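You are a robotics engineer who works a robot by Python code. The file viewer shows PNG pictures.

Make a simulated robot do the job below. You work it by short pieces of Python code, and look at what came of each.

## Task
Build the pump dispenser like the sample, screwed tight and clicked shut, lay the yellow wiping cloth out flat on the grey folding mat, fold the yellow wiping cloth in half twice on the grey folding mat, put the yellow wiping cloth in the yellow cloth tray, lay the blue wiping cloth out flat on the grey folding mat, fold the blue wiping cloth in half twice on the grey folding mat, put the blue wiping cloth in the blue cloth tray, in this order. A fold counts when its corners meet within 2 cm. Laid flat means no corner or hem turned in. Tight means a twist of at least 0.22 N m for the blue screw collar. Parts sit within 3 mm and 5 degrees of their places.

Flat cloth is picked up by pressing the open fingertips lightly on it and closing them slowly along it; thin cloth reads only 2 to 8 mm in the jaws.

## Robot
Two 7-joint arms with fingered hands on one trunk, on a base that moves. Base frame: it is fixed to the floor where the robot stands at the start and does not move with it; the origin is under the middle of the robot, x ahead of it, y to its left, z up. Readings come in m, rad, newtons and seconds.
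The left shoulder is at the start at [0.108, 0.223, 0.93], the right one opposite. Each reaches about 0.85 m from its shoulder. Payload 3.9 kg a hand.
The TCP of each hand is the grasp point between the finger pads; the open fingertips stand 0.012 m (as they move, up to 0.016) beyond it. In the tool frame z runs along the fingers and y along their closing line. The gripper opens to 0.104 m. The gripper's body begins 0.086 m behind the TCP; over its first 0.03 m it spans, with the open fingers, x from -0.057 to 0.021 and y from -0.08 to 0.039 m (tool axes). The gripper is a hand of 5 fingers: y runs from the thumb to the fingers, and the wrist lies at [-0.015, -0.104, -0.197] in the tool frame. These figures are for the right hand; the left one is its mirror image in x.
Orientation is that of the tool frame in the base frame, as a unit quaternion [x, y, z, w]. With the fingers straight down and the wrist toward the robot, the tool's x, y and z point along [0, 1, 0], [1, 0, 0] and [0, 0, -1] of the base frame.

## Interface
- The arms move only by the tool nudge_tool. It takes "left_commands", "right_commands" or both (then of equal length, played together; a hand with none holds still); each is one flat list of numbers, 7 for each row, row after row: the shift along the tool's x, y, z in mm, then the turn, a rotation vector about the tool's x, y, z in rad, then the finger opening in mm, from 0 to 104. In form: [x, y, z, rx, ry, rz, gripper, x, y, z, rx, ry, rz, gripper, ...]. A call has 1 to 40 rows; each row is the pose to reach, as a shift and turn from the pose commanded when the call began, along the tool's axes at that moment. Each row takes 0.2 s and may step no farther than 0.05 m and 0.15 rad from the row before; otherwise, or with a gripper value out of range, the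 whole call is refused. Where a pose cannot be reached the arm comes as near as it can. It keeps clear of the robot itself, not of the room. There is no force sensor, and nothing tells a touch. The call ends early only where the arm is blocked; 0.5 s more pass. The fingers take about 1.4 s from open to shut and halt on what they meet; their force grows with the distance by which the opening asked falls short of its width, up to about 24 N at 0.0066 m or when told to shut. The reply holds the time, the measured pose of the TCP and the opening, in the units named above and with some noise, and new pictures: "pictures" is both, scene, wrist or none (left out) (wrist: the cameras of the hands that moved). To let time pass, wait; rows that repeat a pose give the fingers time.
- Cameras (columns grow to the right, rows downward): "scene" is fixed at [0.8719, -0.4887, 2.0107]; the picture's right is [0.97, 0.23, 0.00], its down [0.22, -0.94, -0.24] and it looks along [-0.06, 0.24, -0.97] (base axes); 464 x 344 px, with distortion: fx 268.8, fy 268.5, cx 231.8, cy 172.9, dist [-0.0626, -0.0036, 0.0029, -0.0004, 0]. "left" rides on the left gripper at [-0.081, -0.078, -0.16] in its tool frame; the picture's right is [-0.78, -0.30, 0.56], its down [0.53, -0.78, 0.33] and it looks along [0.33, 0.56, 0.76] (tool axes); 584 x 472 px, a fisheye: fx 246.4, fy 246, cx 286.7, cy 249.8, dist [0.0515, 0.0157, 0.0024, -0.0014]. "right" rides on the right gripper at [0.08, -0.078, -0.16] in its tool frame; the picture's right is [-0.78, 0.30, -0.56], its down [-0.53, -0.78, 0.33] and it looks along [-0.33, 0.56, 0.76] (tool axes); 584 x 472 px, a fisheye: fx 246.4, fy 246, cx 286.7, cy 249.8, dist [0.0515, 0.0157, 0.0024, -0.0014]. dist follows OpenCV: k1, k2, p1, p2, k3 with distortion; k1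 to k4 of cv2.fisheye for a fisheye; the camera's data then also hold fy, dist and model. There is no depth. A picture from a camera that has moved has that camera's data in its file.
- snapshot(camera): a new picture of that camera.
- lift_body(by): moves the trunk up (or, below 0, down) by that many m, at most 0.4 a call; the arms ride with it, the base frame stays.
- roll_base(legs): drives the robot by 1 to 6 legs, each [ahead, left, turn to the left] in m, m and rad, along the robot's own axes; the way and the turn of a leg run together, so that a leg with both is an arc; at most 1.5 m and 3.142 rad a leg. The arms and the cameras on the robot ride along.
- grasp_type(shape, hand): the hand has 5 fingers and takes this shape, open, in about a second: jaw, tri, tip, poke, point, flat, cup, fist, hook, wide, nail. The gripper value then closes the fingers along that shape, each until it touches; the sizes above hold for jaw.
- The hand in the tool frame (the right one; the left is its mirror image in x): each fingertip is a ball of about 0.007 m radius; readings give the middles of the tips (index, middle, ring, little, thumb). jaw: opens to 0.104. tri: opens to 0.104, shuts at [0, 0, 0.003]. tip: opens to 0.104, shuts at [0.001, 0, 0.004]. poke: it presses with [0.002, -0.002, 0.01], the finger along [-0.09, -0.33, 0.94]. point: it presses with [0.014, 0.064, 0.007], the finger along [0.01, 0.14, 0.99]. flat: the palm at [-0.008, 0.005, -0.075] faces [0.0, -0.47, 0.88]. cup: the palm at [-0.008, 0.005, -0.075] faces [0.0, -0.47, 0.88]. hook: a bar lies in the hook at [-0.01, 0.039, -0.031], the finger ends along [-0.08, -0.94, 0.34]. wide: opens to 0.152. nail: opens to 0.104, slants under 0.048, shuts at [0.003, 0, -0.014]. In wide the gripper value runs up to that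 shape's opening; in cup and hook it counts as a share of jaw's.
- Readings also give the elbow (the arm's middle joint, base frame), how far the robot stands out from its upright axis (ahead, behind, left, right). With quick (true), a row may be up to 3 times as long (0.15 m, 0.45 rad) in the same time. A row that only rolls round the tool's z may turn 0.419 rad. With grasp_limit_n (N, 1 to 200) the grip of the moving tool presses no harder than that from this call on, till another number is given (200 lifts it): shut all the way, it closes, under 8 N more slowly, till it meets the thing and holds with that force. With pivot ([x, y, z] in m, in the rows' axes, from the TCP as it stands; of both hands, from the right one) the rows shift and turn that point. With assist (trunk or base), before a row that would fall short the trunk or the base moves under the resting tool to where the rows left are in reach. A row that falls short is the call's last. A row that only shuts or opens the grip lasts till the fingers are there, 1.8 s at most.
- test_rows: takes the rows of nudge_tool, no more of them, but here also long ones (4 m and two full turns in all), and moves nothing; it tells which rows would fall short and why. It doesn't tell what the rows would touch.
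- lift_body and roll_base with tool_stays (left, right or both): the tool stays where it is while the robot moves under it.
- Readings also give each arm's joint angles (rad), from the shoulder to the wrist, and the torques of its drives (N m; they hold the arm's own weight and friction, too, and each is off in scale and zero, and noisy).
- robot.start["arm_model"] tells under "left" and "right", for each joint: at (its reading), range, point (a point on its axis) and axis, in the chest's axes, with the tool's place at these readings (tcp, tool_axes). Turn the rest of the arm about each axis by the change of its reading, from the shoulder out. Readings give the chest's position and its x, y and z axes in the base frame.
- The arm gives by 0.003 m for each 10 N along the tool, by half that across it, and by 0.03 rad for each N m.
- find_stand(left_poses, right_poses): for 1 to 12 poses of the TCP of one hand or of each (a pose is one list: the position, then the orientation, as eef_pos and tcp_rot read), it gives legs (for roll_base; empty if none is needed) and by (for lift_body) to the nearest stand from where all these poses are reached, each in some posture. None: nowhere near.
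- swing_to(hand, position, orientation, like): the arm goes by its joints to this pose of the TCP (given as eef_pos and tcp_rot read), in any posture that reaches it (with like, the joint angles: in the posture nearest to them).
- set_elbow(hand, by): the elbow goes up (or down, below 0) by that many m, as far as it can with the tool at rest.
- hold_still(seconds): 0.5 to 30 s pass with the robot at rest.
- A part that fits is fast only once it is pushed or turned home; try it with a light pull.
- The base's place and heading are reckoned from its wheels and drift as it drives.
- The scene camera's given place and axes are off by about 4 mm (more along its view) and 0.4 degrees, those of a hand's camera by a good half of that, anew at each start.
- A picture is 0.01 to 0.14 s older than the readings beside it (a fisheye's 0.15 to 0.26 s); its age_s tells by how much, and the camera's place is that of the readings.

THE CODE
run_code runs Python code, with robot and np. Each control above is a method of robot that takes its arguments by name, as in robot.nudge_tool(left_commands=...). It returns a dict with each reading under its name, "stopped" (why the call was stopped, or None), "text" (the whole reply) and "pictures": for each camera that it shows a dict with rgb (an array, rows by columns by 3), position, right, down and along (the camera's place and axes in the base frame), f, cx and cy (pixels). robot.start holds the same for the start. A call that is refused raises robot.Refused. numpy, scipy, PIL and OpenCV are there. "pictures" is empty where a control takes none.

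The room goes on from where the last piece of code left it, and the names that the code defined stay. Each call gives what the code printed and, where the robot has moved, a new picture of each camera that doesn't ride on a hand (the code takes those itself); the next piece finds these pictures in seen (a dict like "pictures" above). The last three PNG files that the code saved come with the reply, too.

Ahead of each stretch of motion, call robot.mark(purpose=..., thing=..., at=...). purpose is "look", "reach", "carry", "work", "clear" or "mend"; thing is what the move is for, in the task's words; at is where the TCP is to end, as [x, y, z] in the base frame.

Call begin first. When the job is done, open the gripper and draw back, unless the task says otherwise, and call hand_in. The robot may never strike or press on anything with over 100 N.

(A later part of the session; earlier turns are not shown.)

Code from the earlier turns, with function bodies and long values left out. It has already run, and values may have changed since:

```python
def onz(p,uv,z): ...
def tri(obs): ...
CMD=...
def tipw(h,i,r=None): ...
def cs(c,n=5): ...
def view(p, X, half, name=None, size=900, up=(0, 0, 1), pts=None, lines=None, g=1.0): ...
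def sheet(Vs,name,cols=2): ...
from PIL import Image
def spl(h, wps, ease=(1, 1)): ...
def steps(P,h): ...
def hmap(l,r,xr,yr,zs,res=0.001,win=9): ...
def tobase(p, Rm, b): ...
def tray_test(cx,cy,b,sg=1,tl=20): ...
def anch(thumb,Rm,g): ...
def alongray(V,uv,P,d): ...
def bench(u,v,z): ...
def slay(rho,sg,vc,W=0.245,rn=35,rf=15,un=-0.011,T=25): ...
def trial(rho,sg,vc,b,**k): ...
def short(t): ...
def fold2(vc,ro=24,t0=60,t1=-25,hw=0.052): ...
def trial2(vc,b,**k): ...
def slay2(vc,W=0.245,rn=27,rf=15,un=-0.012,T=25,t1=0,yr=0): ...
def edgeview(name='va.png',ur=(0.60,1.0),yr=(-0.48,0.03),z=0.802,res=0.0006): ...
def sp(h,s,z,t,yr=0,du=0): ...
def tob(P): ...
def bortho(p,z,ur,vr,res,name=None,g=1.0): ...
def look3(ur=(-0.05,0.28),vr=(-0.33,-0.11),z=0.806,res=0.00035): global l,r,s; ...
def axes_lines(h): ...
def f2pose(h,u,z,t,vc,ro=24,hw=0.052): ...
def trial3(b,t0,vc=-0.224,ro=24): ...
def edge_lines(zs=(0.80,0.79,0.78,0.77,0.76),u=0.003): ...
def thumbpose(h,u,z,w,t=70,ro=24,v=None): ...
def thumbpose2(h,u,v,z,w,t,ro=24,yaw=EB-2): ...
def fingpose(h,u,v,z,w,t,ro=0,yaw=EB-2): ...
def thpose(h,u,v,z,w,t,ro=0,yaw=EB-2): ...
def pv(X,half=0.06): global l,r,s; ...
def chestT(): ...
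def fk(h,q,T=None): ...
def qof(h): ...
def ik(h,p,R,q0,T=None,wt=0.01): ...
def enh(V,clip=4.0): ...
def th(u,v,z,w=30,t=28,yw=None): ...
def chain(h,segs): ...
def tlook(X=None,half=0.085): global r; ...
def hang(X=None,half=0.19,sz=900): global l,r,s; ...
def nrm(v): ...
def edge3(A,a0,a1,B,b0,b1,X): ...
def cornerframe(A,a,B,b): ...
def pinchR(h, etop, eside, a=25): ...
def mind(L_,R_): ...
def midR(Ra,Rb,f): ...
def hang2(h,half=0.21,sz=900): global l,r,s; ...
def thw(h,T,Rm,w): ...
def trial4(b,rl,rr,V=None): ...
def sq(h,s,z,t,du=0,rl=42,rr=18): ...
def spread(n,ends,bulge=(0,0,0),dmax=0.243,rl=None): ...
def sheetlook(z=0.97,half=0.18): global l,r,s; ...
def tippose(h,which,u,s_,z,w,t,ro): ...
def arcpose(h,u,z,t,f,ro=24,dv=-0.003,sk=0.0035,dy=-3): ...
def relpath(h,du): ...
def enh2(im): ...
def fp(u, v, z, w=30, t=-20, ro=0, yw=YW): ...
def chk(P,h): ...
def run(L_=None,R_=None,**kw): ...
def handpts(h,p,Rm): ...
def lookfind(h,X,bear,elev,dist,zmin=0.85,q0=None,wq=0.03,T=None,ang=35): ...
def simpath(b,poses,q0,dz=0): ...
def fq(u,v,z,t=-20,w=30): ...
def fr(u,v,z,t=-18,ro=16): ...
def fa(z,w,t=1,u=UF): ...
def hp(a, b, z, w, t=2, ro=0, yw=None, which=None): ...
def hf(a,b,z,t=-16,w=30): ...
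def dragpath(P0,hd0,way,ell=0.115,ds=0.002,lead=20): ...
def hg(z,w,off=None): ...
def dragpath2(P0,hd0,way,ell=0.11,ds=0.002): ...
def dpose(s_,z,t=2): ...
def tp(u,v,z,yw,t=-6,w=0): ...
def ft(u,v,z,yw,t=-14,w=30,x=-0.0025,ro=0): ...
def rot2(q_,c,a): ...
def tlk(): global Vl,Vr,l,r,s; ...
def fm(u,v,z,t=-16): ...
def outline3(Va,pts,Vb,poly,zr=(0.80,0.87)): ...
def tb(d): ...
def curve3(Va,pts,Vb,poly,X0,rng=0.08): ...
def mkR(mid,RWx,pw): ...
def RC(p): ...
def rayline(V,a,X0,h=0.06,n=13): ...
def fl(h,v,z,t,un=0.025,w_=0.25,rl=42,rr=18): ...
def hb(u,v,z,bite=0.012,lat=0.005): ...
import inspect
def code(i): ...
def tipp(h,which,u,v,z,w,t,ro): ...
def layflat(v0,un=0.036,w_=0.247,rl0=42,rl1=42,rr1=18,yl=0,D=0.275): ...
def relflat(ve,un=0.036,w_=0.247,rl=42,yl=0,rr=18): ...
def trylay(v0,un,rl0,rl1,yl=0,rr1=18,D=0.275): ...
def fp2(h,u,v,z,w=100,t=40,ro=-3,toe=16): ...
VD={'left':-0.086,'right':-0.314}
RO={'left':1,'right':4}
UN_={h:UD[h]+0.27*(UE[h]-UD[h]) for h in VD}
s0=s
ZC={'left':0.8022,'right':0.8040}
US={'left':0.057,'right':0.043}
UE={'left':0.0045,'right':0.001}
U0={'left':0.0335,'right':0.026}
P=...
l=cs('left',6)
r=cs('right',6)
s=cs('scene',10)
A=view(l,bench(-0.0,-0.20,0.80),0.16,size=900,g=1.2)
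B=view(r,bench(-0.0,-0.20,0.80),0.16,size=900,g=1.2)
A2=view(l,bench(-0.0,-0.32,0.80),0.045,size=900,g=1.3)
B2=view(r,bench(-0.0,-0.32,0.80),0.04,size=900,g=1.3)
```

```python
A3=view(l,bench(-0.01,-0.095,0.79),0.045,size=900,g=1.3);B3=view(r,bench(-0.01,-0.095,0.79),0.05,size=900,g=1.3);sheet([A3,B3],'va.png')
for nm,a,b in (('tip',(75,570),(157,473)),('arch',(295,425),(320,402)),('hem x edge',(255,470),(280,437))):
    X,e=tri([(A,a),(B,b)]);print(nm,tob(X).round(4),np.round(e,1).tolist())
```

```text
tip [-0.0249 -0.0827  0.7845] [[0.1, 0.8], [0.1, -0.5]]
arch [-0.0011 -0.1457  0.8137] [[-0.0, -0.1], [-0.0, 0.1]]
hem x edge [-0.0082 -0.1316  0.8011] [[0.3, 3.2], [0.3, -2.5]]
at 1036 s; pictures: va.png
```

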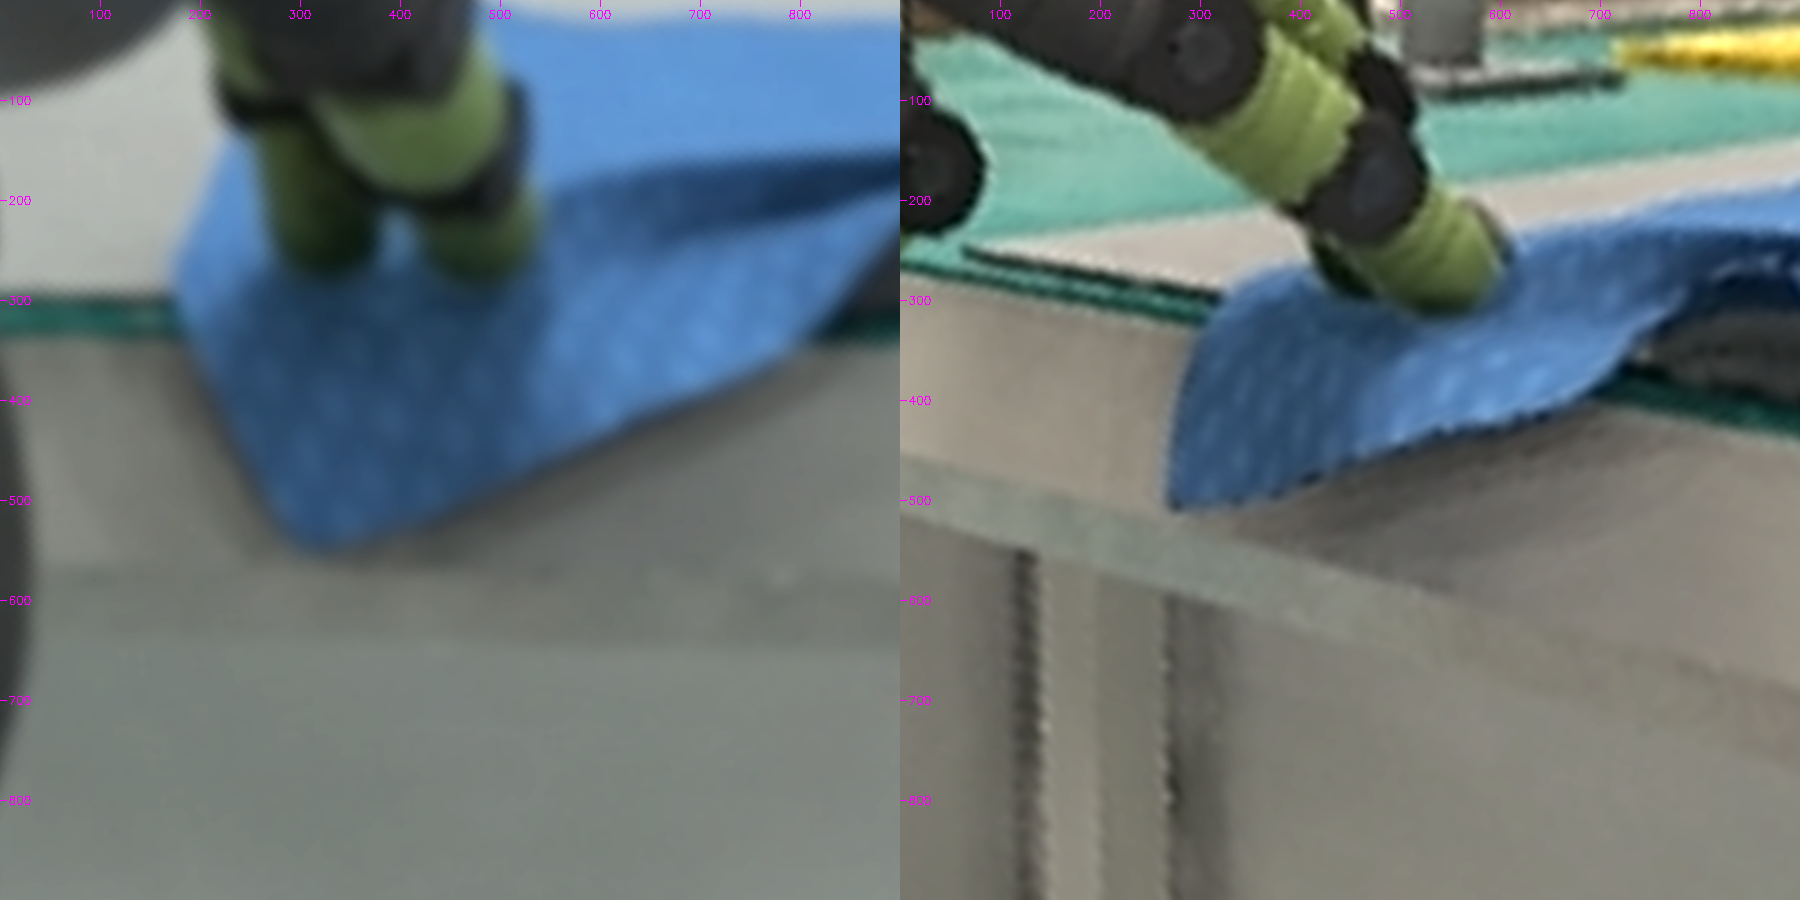

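```python
VH={'left':-0.086,'right':-0.32}
robot.mark(purpose='reach',thing='near left corner of the blue wiping cloth',at=[float(x) for x in thumbpose('left',-0.0135,0.797,24,68)[0]])
L_=spl('left',[(*fp2('left',0.006,VD['left'],0.822,w=96,t=40,ro=3),2),(*thumbpose('left',-0.036,0.757,62,62,ro=20),5),(*thumbpose('left',-0.0135,0.767,46,68),3),(*thumbpose('left',-0.0135,0.785,32,68),2),(*thumbpose('left',-0.0135,0.797,22,68),2)])
print(steps(L_,'left'))
for p,Rm,g in L_: print(np.round(tob(p+Rm@[0,-g/2000-0.007,0.003]),3),np.round(tob(p+Rm@[0.0025,g/2000+0.007,0.003]),3))
ok=run(L_,None,grasp_limit_n=9)
l=cs('left',4);r=cs('right',4)
A3=view(l,bench(-0.01,-0.095,0.80),0.045,size=900,g=1.3);B3=view(r,bench(-0.01,-0.095,0.80),0.05,size=900,g=1.3);sheet([A3,B3],'va.png')
print([np.round(tob(tipw('left',i)),4).tolist() for i in (0,1,4)])
```

```text
(np.float64(0.010133879948280803), 0.08523354463433523)
[-0.081 -0.063  0.744] [ 0.004 -0.085  0.814]
[-0.076 -0.065  0.753] [ 0.006 -0.085  0.823]
[-0.068 -0.069  0.753] [ 0.004 -0.084  0.825]
[-0.06  -0.074  0.753] [ 0.002 -0.084  0.826]
[-0.052 -0.079  0.754] [ 0.001 -0.085  0.826]
[-0.044 -0.083  0.756] [ 0.    -0.085  0.825]
[-0.036 -0.087  0.758] [ 0.    -0.084  0.825]
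[-0.028 -0.087  0.761] [ 0.004 -0.084  0.824]
[-0.019 -0.087  0.764] [ 0.009 -0.084  0.823]
[-0.013 -0.087  0.768] [ 0.01  -0.084  0.823]
[-0.013 -0.087  0.776] [ 0.008 -0.084  0.825]
[-0.013 -0.087  0.786] [ 0.005 -0.084  0.828]
[-0.014 -0.087  0.793] [ 0.003 -0.084  0.83 ]
[-0.013 -0.087  0.798] [ 0.001 -0.084  0.831]
left [ 0.6547 -0.0866  0.8144] err mm [-2.7 -0.7 -1.1] rot [-0.002  0.     0.001] w 0.0237 q [ 0.03  0.5  -1.36  1.59 -2.09 -1.1   2.48] tau [2.76, 1.28, 1.25, 5.85, -0.8, -0.7, 0.14] elb [0.3317, 0.2245, 0.9374]
t 1039.4 base [0.3881, -0.1333, 0.215] chest [0.3587, -0.1428, 1.2332]
[[-0.0066, -0.0958, 0.8298], [0.0022, -0.0787, 0.8279], [-0.0162, -0.087, 0.7953]]
at 1039 s; pictures: scene, va.png
```

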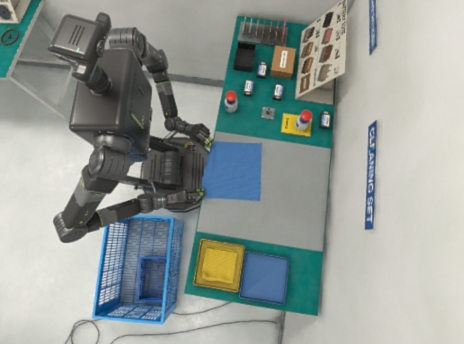

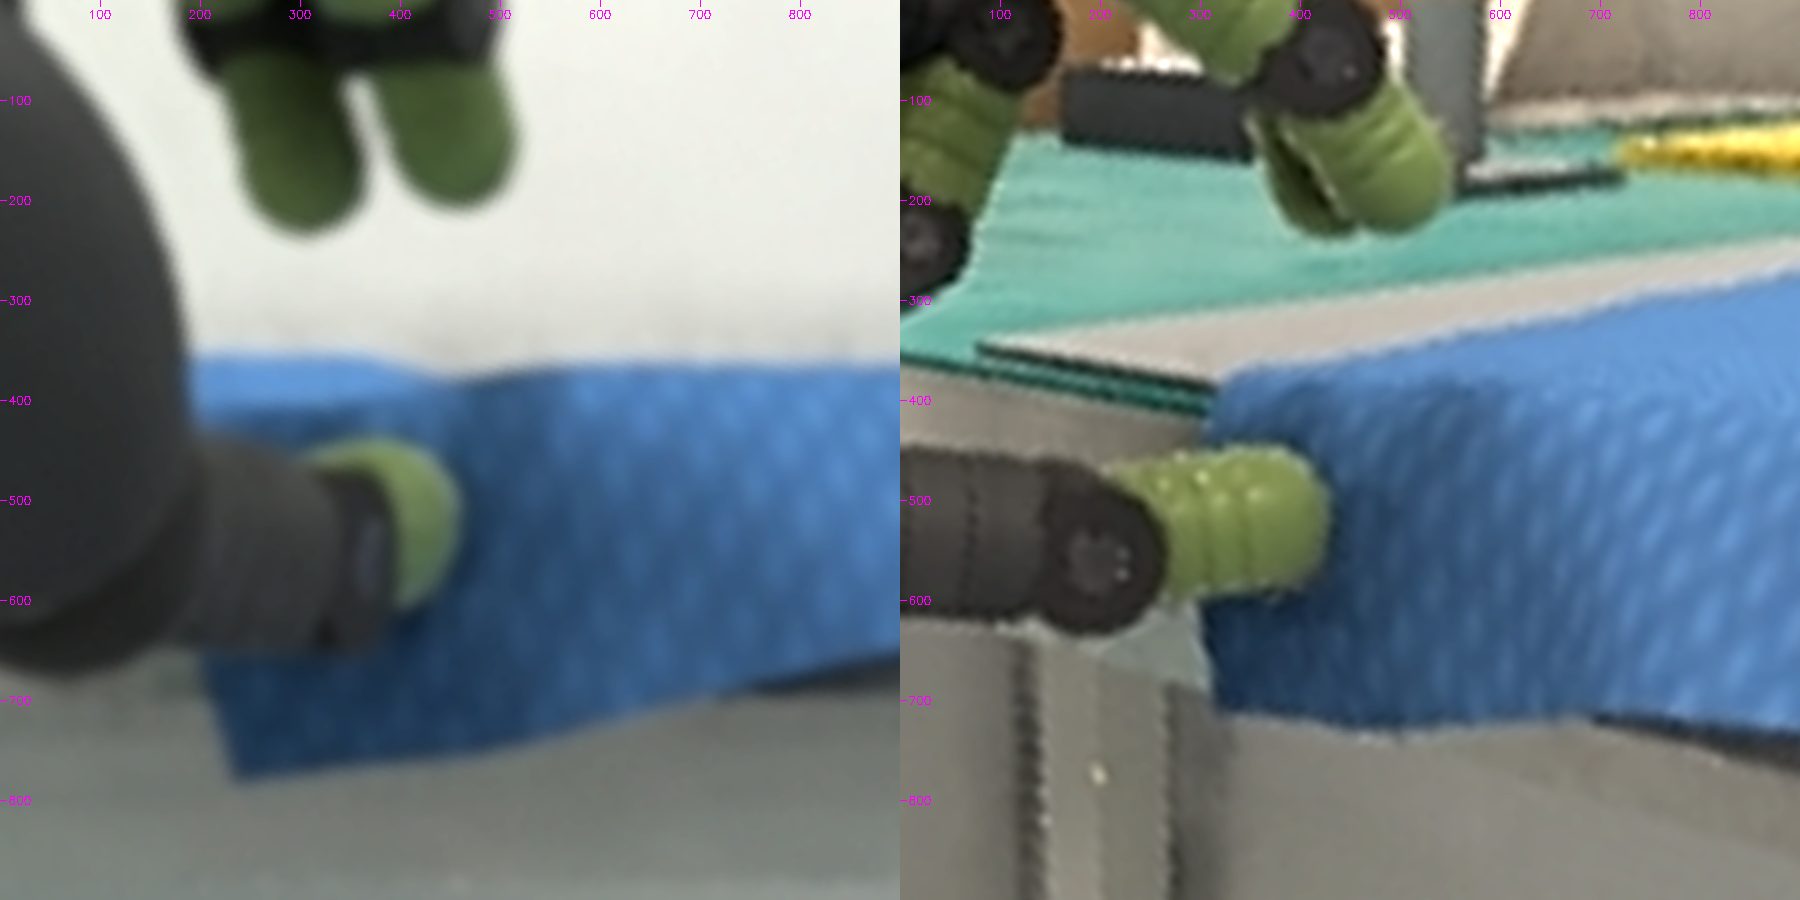

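```python
l=cs('left',6);r=cs('right',6);s=cs('scene',10)
A=view(l,bench(-0.0,-0.20,0.80),0.17,size=900,g=1.2);B=view(r,bench(-0.0,-0.20,0.80),0.17,size=900,g=1.2);sheet([A,B],'vb.png')
bortho(s,0.80,(-0.05,0.31),(-0.37,-0.03),0.0004,'vc.png')
X,e=tri([(A3,(237,778)),(B3,(318,710))]);print(tob(X).round(4),np.round(e,1).tolist())
print(tob(l['position']),tob(r['position']))
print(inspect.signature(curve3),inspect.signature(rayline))
```

```text
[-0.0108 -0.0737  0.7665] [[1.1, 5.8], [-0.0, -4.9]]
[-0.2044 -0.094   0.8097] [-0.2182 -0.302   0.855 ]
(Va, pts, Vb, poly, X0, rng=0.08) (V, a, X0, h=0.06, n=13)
at 1039 s; pictures: vb.png, vc.png
```

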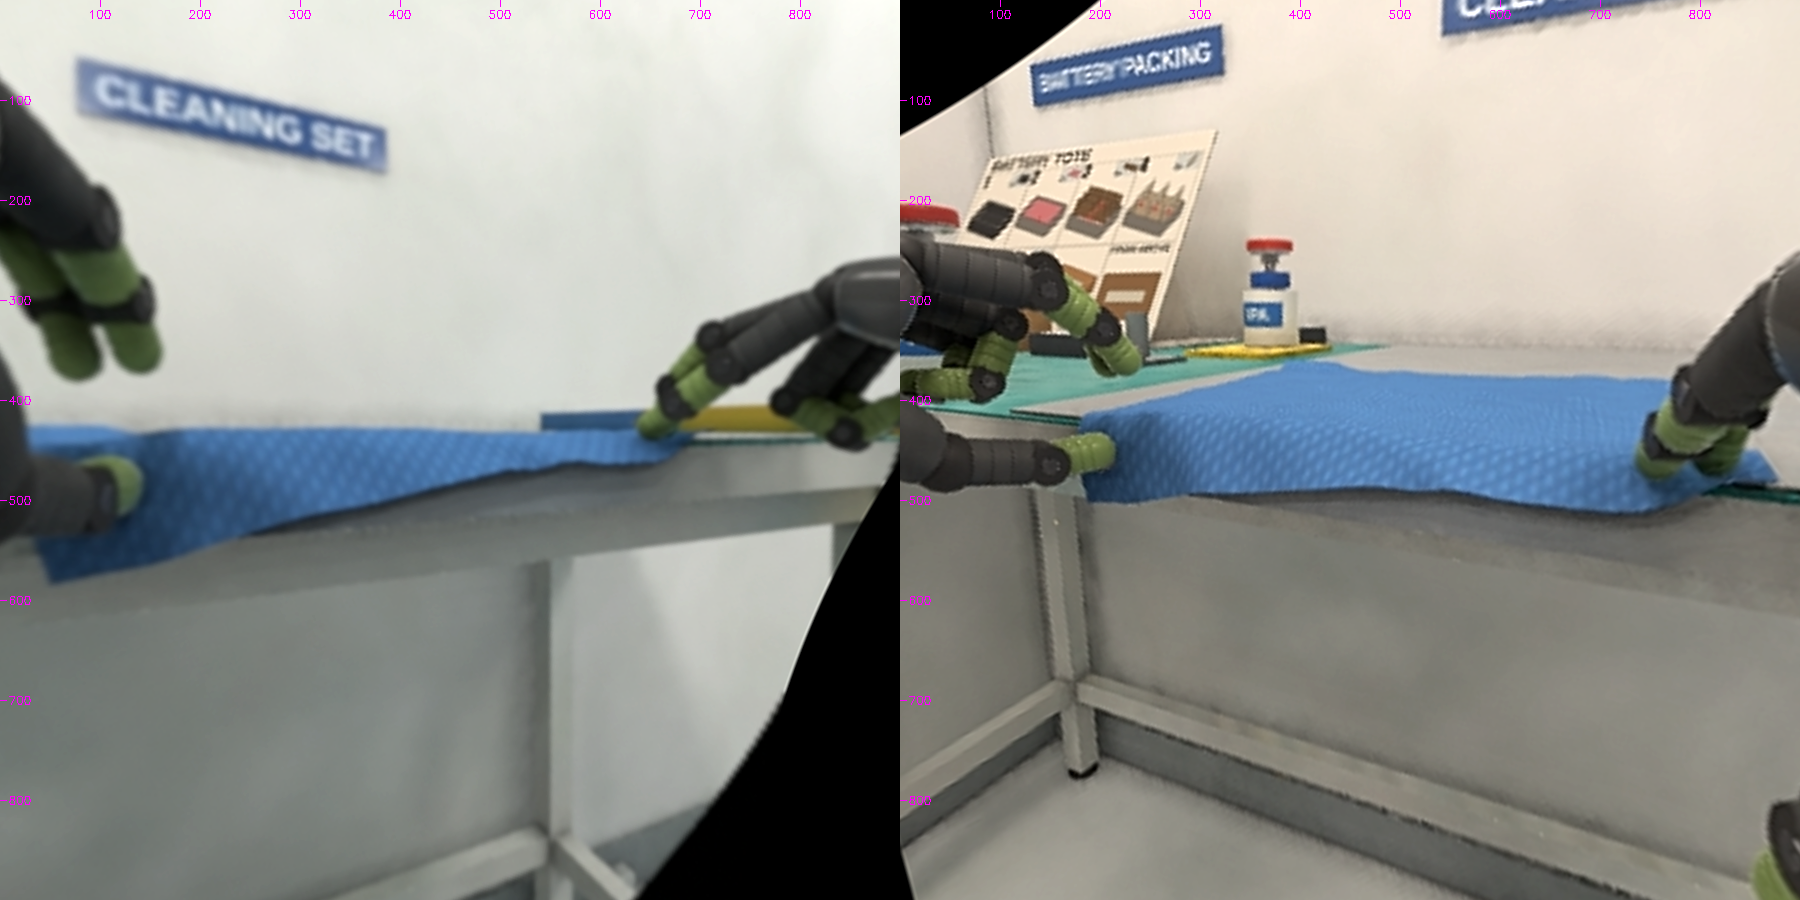

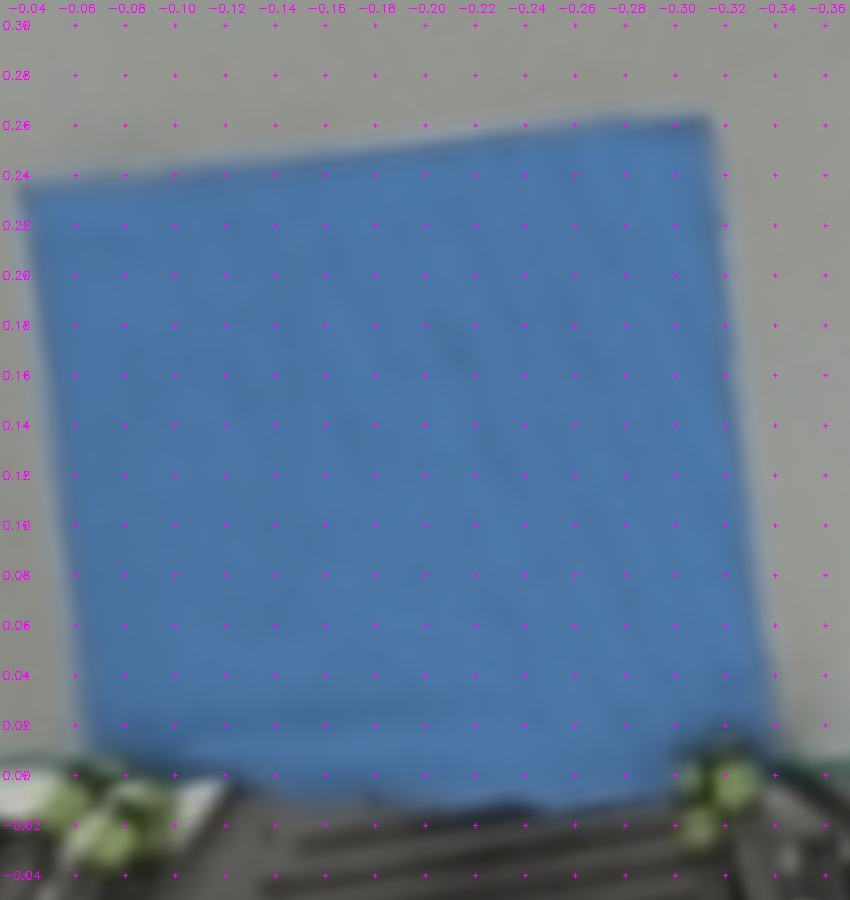

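```python
def bluemask(V):
    im=V['rgb'].astype(int);return (im[...,2]-im[...,0]>28)&(im[...,2]>im[...,1]+8)
def lowedge(V,xs,y0,y1):
    m=bluemask(V);out=[]
    for x in xs:
        ys=np.where(m[y0:y1,x])[0]
        if len(ys): out.append((x,y0+ys.max()+0.5))
    return out
ea=lowedge(A,range(60,690,35),420,640);eb=lowedge(B,range(190,880,4),430,560)
print(ea)
res=curve3(A,ea,B,eb,bench(0,-0.2,0.79),0.15)
print(res)
```

```text
[(60, np.float64(580.5)), (95, np.float64(573.5)), (130, np.float64(566.5)), (165, np.float64(559.5)), (200, np.float64(549.5)), (235, np.float64(537.5)), (270, np.float64(528.5)), (305, np.float64(518.5)), (340, np.float64(511.5)), (375, np.float64(505.5)), (410, np.float64(496.5)), (445, np.float64(487.5)), (480, np.float64(479.5)), (515, np.float64(472.5)), (550, np.float64(468.5)), (585, np.float64(464.5)), (620, np.float64(465.5)), (655, np.float64(463.5))]
(60, np.float64(580.5)) [-0.0114 -0.0756  0.7676] 0.5 0.127
(95, np.float64(573.5)) [-0.0178 -0.0841  0.7699] 0.1 0.119
(130, np.float64(566.5)) [-0.0183 -0.0924  0.771 ] 0.0 0.111
(165, np.float64(559.5)) [ 0.0319 -0.103   0.7619] 0.0 0.106
(200, np.float64(549.5)) [ 0.0171 -0.1133  0.7672] 0.0 0.091
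(235, np.float64(537.5)) [-0.0414 -0.1165  0.7807] 0.1 0.094
(270, np.float64(528.5)) [-0.048  -0.124   0.7835] 0.1 0.09
(305, np.float64(518.5)) [-0.0551 -0.1311  0.7865] 0.1 0.088
(340, np.float64(511.5)) [-0.0243 -0.1495  0.7831] 0.0 0.056
(375, np.float64(505.5)) [-0.0216 -0.1619  0.7838] 0.0 0.044
(410, np.float64(496.5)) [-0.0297 -0.1705  0.7871] 0.1 0.042
(445, np.float64(487.5)) [-0.0322 -0.1815  0.7896] 0.0 0.037
(480, np.float64(479.5)) [-0.0326 -0.1941  0.7917] 0.0 0.033
(515, np.float64(472.5)) [-0.022  -0.2147  0.7925] 0.1 0.027
(550, np.float64(468.5)) [-0.0218 -0.2303  0.7934] 0.1 0.037
(585, np.float64(464.5)) [-0.0189 -0.2492  0.7941] 0.1 0.053
(620, np.float64(465.5)) [-0.0198 -0.2662  0.7933] 0.1 0.069
(655, np.float64(463.5)) [ 0.0009 -0.3067  0.7917] 0.1 0.107
[[ 0.6547 -0.0762  0.7676]
 [ 0.6489 -0.0851  0.7699]
 [ 0.6488 -0.0935  0.771 ]
 [ 0.6997 -0.1007  0.7619]
 [ 0.6855 -0.1119  0.7672]
 [ 0.6275 -0.119   0.7807]
 [ 0.6213 -0.1269  0.7835]
 [ 0.6147 -0.1345  0.7865]
 [ 0.6466 -0.1508  0.7831]
 [ 0.6502 -0.163   0.7838]
 [ 0.6427 -0.1721  0.7871]
 [ 0.6409 -0.1833  0.7896]
 [ 0.6413 -0.1958  0.7917]
 [ 0.6532 -0.2157  0.7925]
 [ 0.6545 -0.2312  0.7934]
 [ 0.6587 -0.2499  0.7941]
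 [ 0.6589 -0.2669  0.7933]
 [ 0.6822 -0.306   0.7917]]
at 1039 s; pictures: none, as the robot has not moved
```

```python
robot.mark(purpose='mend',thing='near left corner of the blue wiping cloth (thumb in under the hem)',at=[float(x) for x in thumbpose('left',-0.02,0.797,24,68,v=-0.087)[0]])
def tl(u,v,z,w,t=68,ro=24,h='left'): return thumbpose(h,u,z,w,t,ro,v)
L_=chain('left',[[(*tl(-0.033,-0.11,0.786,36),3),(*tl(-0.033,-0.165,0.767,48),3),(*tl(-0.018,-0.183,0.764,50),2),(*tl(-0.007,-0.185,0.768,47),2),(*tl(-0.0075,-0.183,0.782,36),2),(*tl(-0.008,-0.178,0.790,30),2)]])
print(steps(L_,'left'),mind(L_,[CMD['right']]).min())
ok=run(L_,None)
l=cs('left',4);r=cs('right',4)
A3=view(l,bench(-0.01,-0.14,0.79),0.08,size=900,g=1.3);B3=view(r,bench(-0.01,-0.15,0.79),0.08,size=900,g=1.3);sheet([A3,B3],'va.png')
print([np.round(tob(tipw('left',i)),4).tolist() for i in (0,1,4)])
```

```text
(np.float64(0.022121288791398425), 1.9599514886749658e-16) 0.128
left [ 0.6687 -0.1796  0.8107] err mm [-1.8 -2.3 -1.5] rot [-0.003  0.004 -0.006] w 0.0272 q [ 0.03  0.26 -1.38  1.44 -2.09 -1.08  2.38] tau [4.48, -2.89, 2.74, 7.59, -0.85, -1.17, -0.01] elb [0.3489, 0.1505, 0.9108]
t 1042.7 base [0.3881, -0.1333, 0.215] chest [0.3573, -0.1425, 1.2335]
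[[0.0023, -0.1882, 0.8269], [0.0076, -0.1722, 0.8257], [-0.0106, -0.1822, 0.7937]]
at 1043 s; pictures: scene, va.png
```

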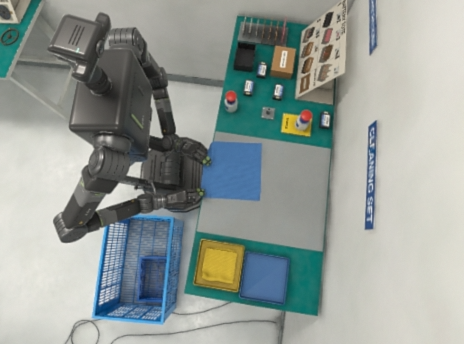

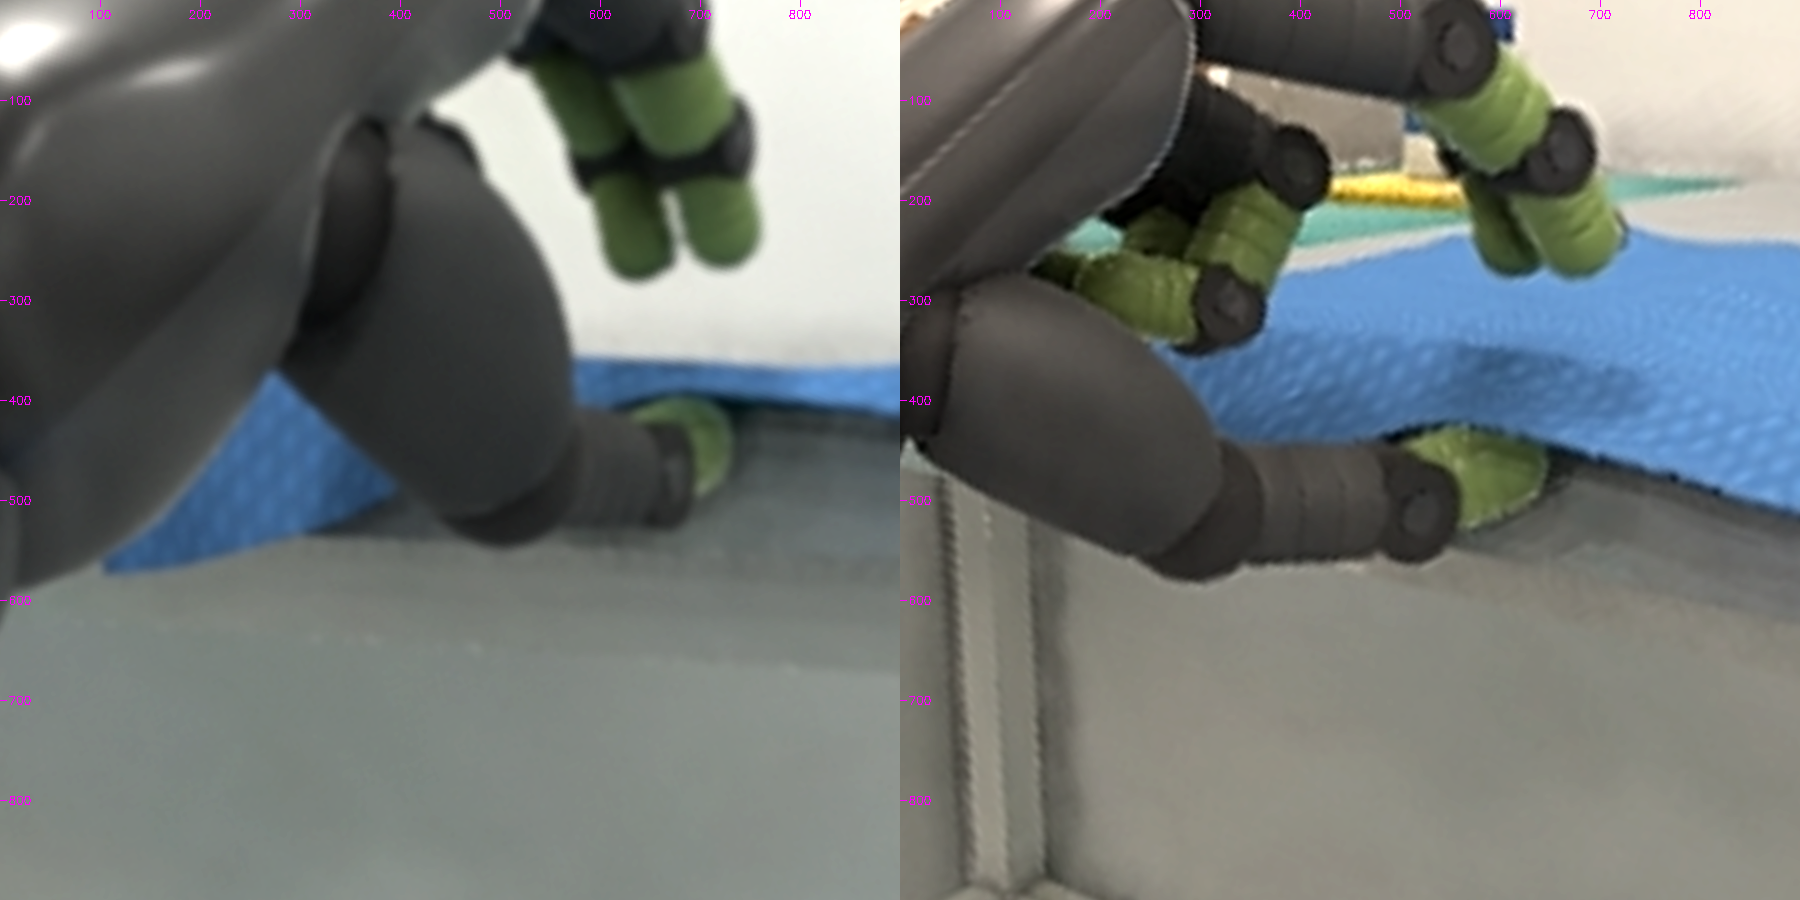

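```python
L_=spl('left',[(*tl(-0.008,-0.155,0.787,30),3),(*tl(-0.009,-0.12,0.785,30),4),(*tl(-0.013,-0.095,0.787,30),3),(*tl(-0.017,-0.087,0.793,26),2)])
ok=run(L_,None)
l=cs('left',4);r=cs('right',4);s=cs('scene',8)
A3=view(l,bench(-0.02,-0.095,0.795),0.045,size=900,g=1.3);B3=view(r,bench(-0.02,-0.095,0.795),0.05,size=900,g=1.3);sheet([A3,B3],'va.png')
print([np.round(tob(tipw('left',i)),4).tolist() for i in (0,1,4)])
```

```text
left [ 0.6543 -0.0872  0.8116] err mm [-0.4 -0.1 -1.8] rot [-0.002  0.002 -0.001] w 0.0262 q [ 0.04  0.5  -1.38  1.58 -2.08 -1.12  2.47] tau [2.03, 1.28, 1.11, 6.09, -0.8, -0.77, 0.14] elb [0.3343, 0.227, 0.9397]
t 1045.7 base [0.3881, -0.1332, 0.215] chest [0.3577, -0.142, 1.2335]
[[-0.005, -0.0963, 0.8308], [0.0013, -0.08, 0.8275], [-0.0184, -0.0879, 0.7919]]
at 1046 s; pictures: scene, va.png
```

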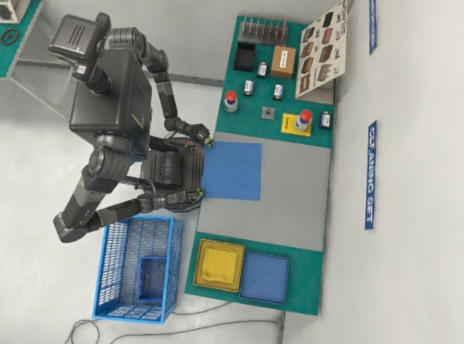

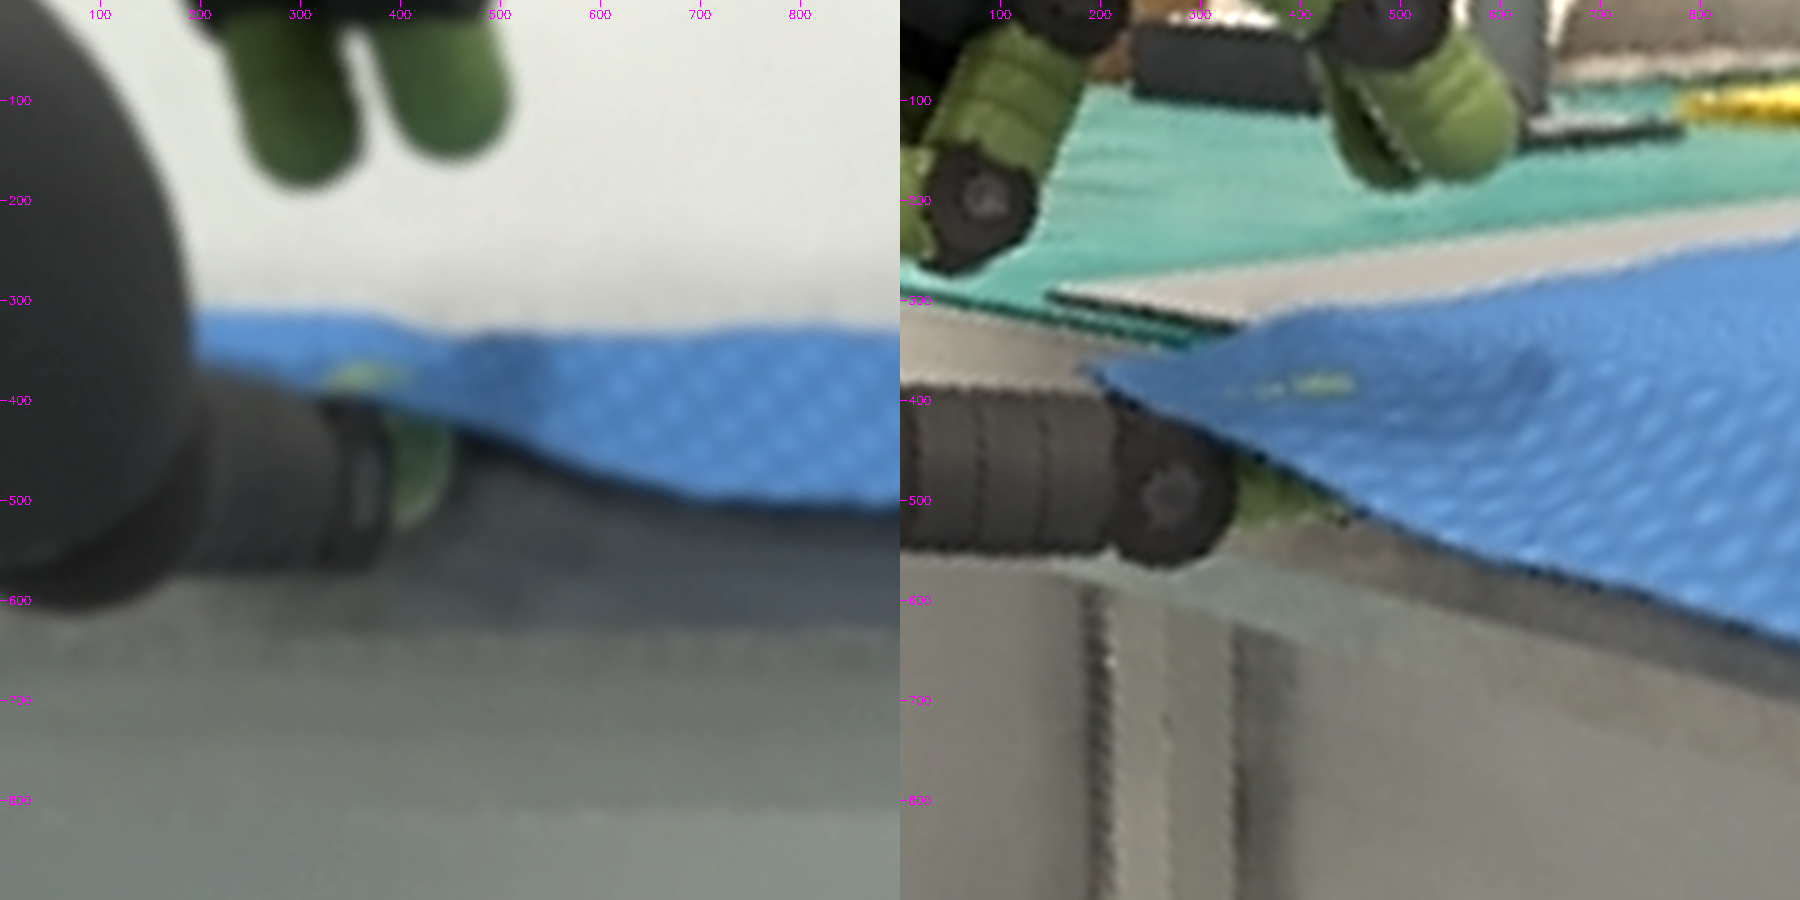

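```python
for nm,px,z in (('tip',(178,368),0.801),('tip',(178,368),0.803),('thumb top',(425,383),0.7995),('side',(300,350),0.8025),('side2',(400,312),0.806),('hem',(330,445),0.798),('hem2',(450,505),0.794)):
    print(nm,tob(onz(B3,px,z)).round(4))
bortho(s,0.80,(-0.08,0.06),(-0.16,-0.02),0.0002,'va.png');
```

```text
tip [-0.0303 -0.0595  0.801 ]
tip [-0.0373 -0.0686  0.803 ]
thumb top [-0.0104 -0.0808  0.7995]
side [-0.0174 -0.0666  0.8025]
side2 [-0.0042 -0.0697  0.806 ]
hem [-0.0374 -0.0947  0.798 ]
hem2 [-0.0359 -0.1116  0.794 ]
at 1046 s; pictures: va.png
```

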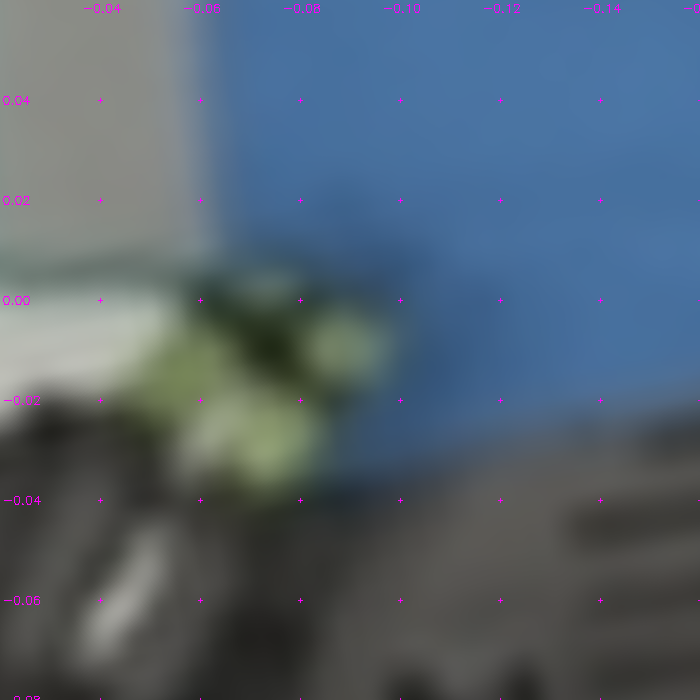

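```python
L_=spl('left',[(*tl(-0.0225,-0.081,0.795,18),2),(*tl(-0.023,-0.0805,0.798,0),3)]);L_+=[L_[-1]]*2
ok=run(L_,None,grasp_limit_n=9)
robot.mark(purpose='reach',thing='near right corner of the blue wiping cloth',at=[float(x) for x in tl(0.003,-0.325,0.812,20,h='right')[0]])
def tr(u,v,z,w,t=68,ro=24): return thumbpose('right',u,z,w,t,ro,v)
R_=spl('right',[(*fp2('right',0.005,VD['right'],0.823,w=96,t=40,ro=5),2),(*tr(-0.038,-0.288,0.757,62,62,20),5),(*tr(-0.0125,-0.276,0.767,48),3),(*tr(-0.0115,-0.276,0.783,36),2),(*tr(-0.0115,-0.278,0.795,28),2)])
L_=spl('left',[(*tl(-0.025,-0.083,0.815,0,t=64),5)])
print(steps(R_,'right'))
ok=ok and run(L_,R_)
l=cs('left',4);r=cs('right',4);s=cs('scene',8)
A3=view(l,bench(-0.005,-0.30,0.80),0.06,size=900,g=1.3);B3=view(r,bench(-0.005,-0.30,0.80),0.055,size=900,g=1.3);sheet([A3,B3],'va.png')
bortho(s,0.803,(-0.07,0.07),(-0.37,-0.03),0.0002,'vb.png')
print([np.round(tob(tipw('right',i)),4).tolist() for i in (0,1,4)])
```

```text
left [ 0.6429 -0.0828  0.8063] err mm [-0.6 -1.5 -0. ] rot [-0.001 -0.001  0.002] w 0.0 q [ 0.02  0.52 -1.39  1.57 -2.1  -1.15  2.49] tau [2.09, 1.61, 1.14, 6.17, -0.73, -0.71, 0.07] elb [0.3307, 0.2251, 0.9399]
t 1047.6 base [0.3881, -0.1333, 0.215] chest [0.3577, -0.142, 1.2335]
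(np.float64(0.010101563405165449), 0.084298164982803)
left [ 0.6419 -0.0847  0.8226] err mm [-0.3 -0.8 -0.7] rot [-0.004 -0.003 -0.   ] w 0.0 q [-0.    0.56 -1.36  1.7  -2.01 -1.06  2.4 ] tau [2.33, 1.58, 1.25, 6.15, -0.75, -0.51, 0.13] elb [0.3225, 0.2411, 0.9441]
right [ 0.6749 -0.2784  0.8142] err mm [ 1.6 -0.6 -1.3] rot [-0.001 -0.002 -0.004] w 0.0252 q [-0.5   0.7  -0.73  1.67 -2.31 -1.2   2.78] tau [0.05, 6.14, 3.64, 4.69, 0.1, -0.59, -0.13] elb [0.3795, -0.5703, 1.0004]
t 1051.2 base [0.388, -0.1332, 0.215] chest [0.3578, -0.1423, 1.2333]
[[0.001, -0.2709, 0.8271], [0.0061, -0.2859, 0.8259], [-0.0094, -0.2765, 0.8015]]
at 1052 s; pictures: scene, va.png, vb.png
```

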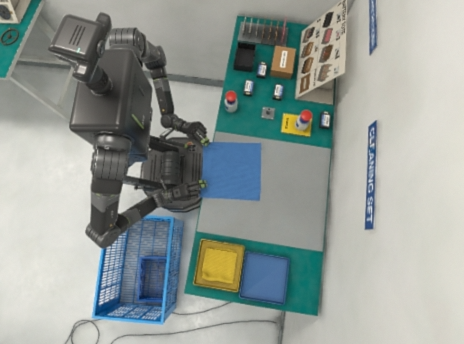

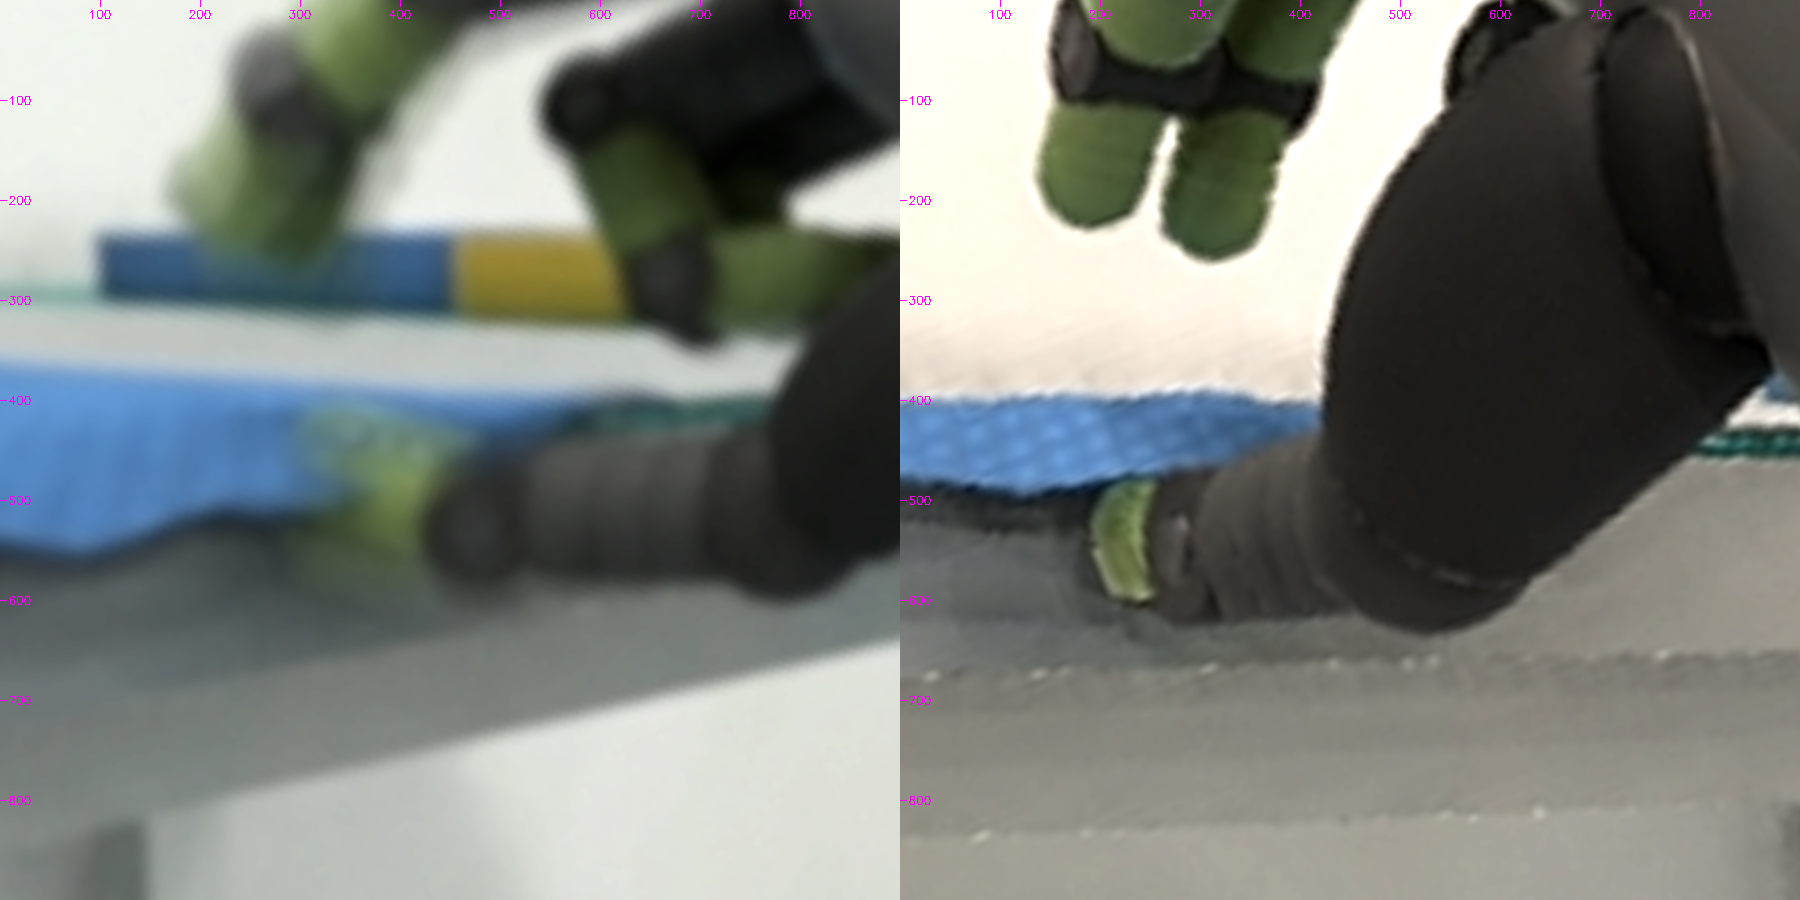

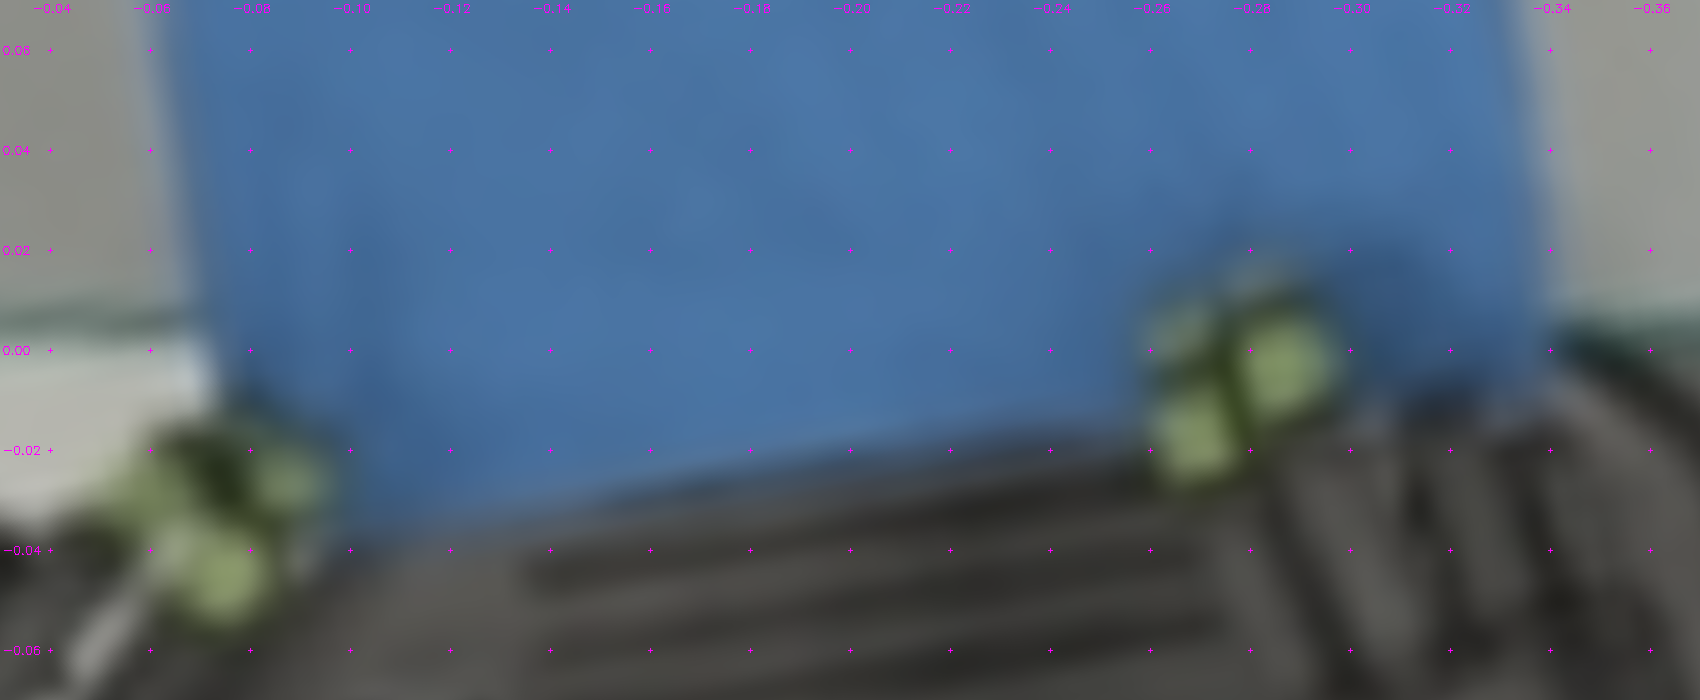

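```python
l=cs('left',4);r=cs('right',4)
A3=view(l,bench(-0.005,-0.30,0.80),0.06,size=900,g=1.3);B3=view(r,bench(-0.005,-0.30,0.80),0.055,size=900,g=1.2);sheet([A3,B3],'va.png')
A4=view(l,bench(-0.022,-0.085,0.822),0.04,size=900,g=1.3);B4=view(r,bench(-0.022,-0.085,0.822),0.045,size=900,g=1.2);sheet([A4,B4],'vb.png')
```

```text
at 1052 s; pictures: va.png, vb.png
```

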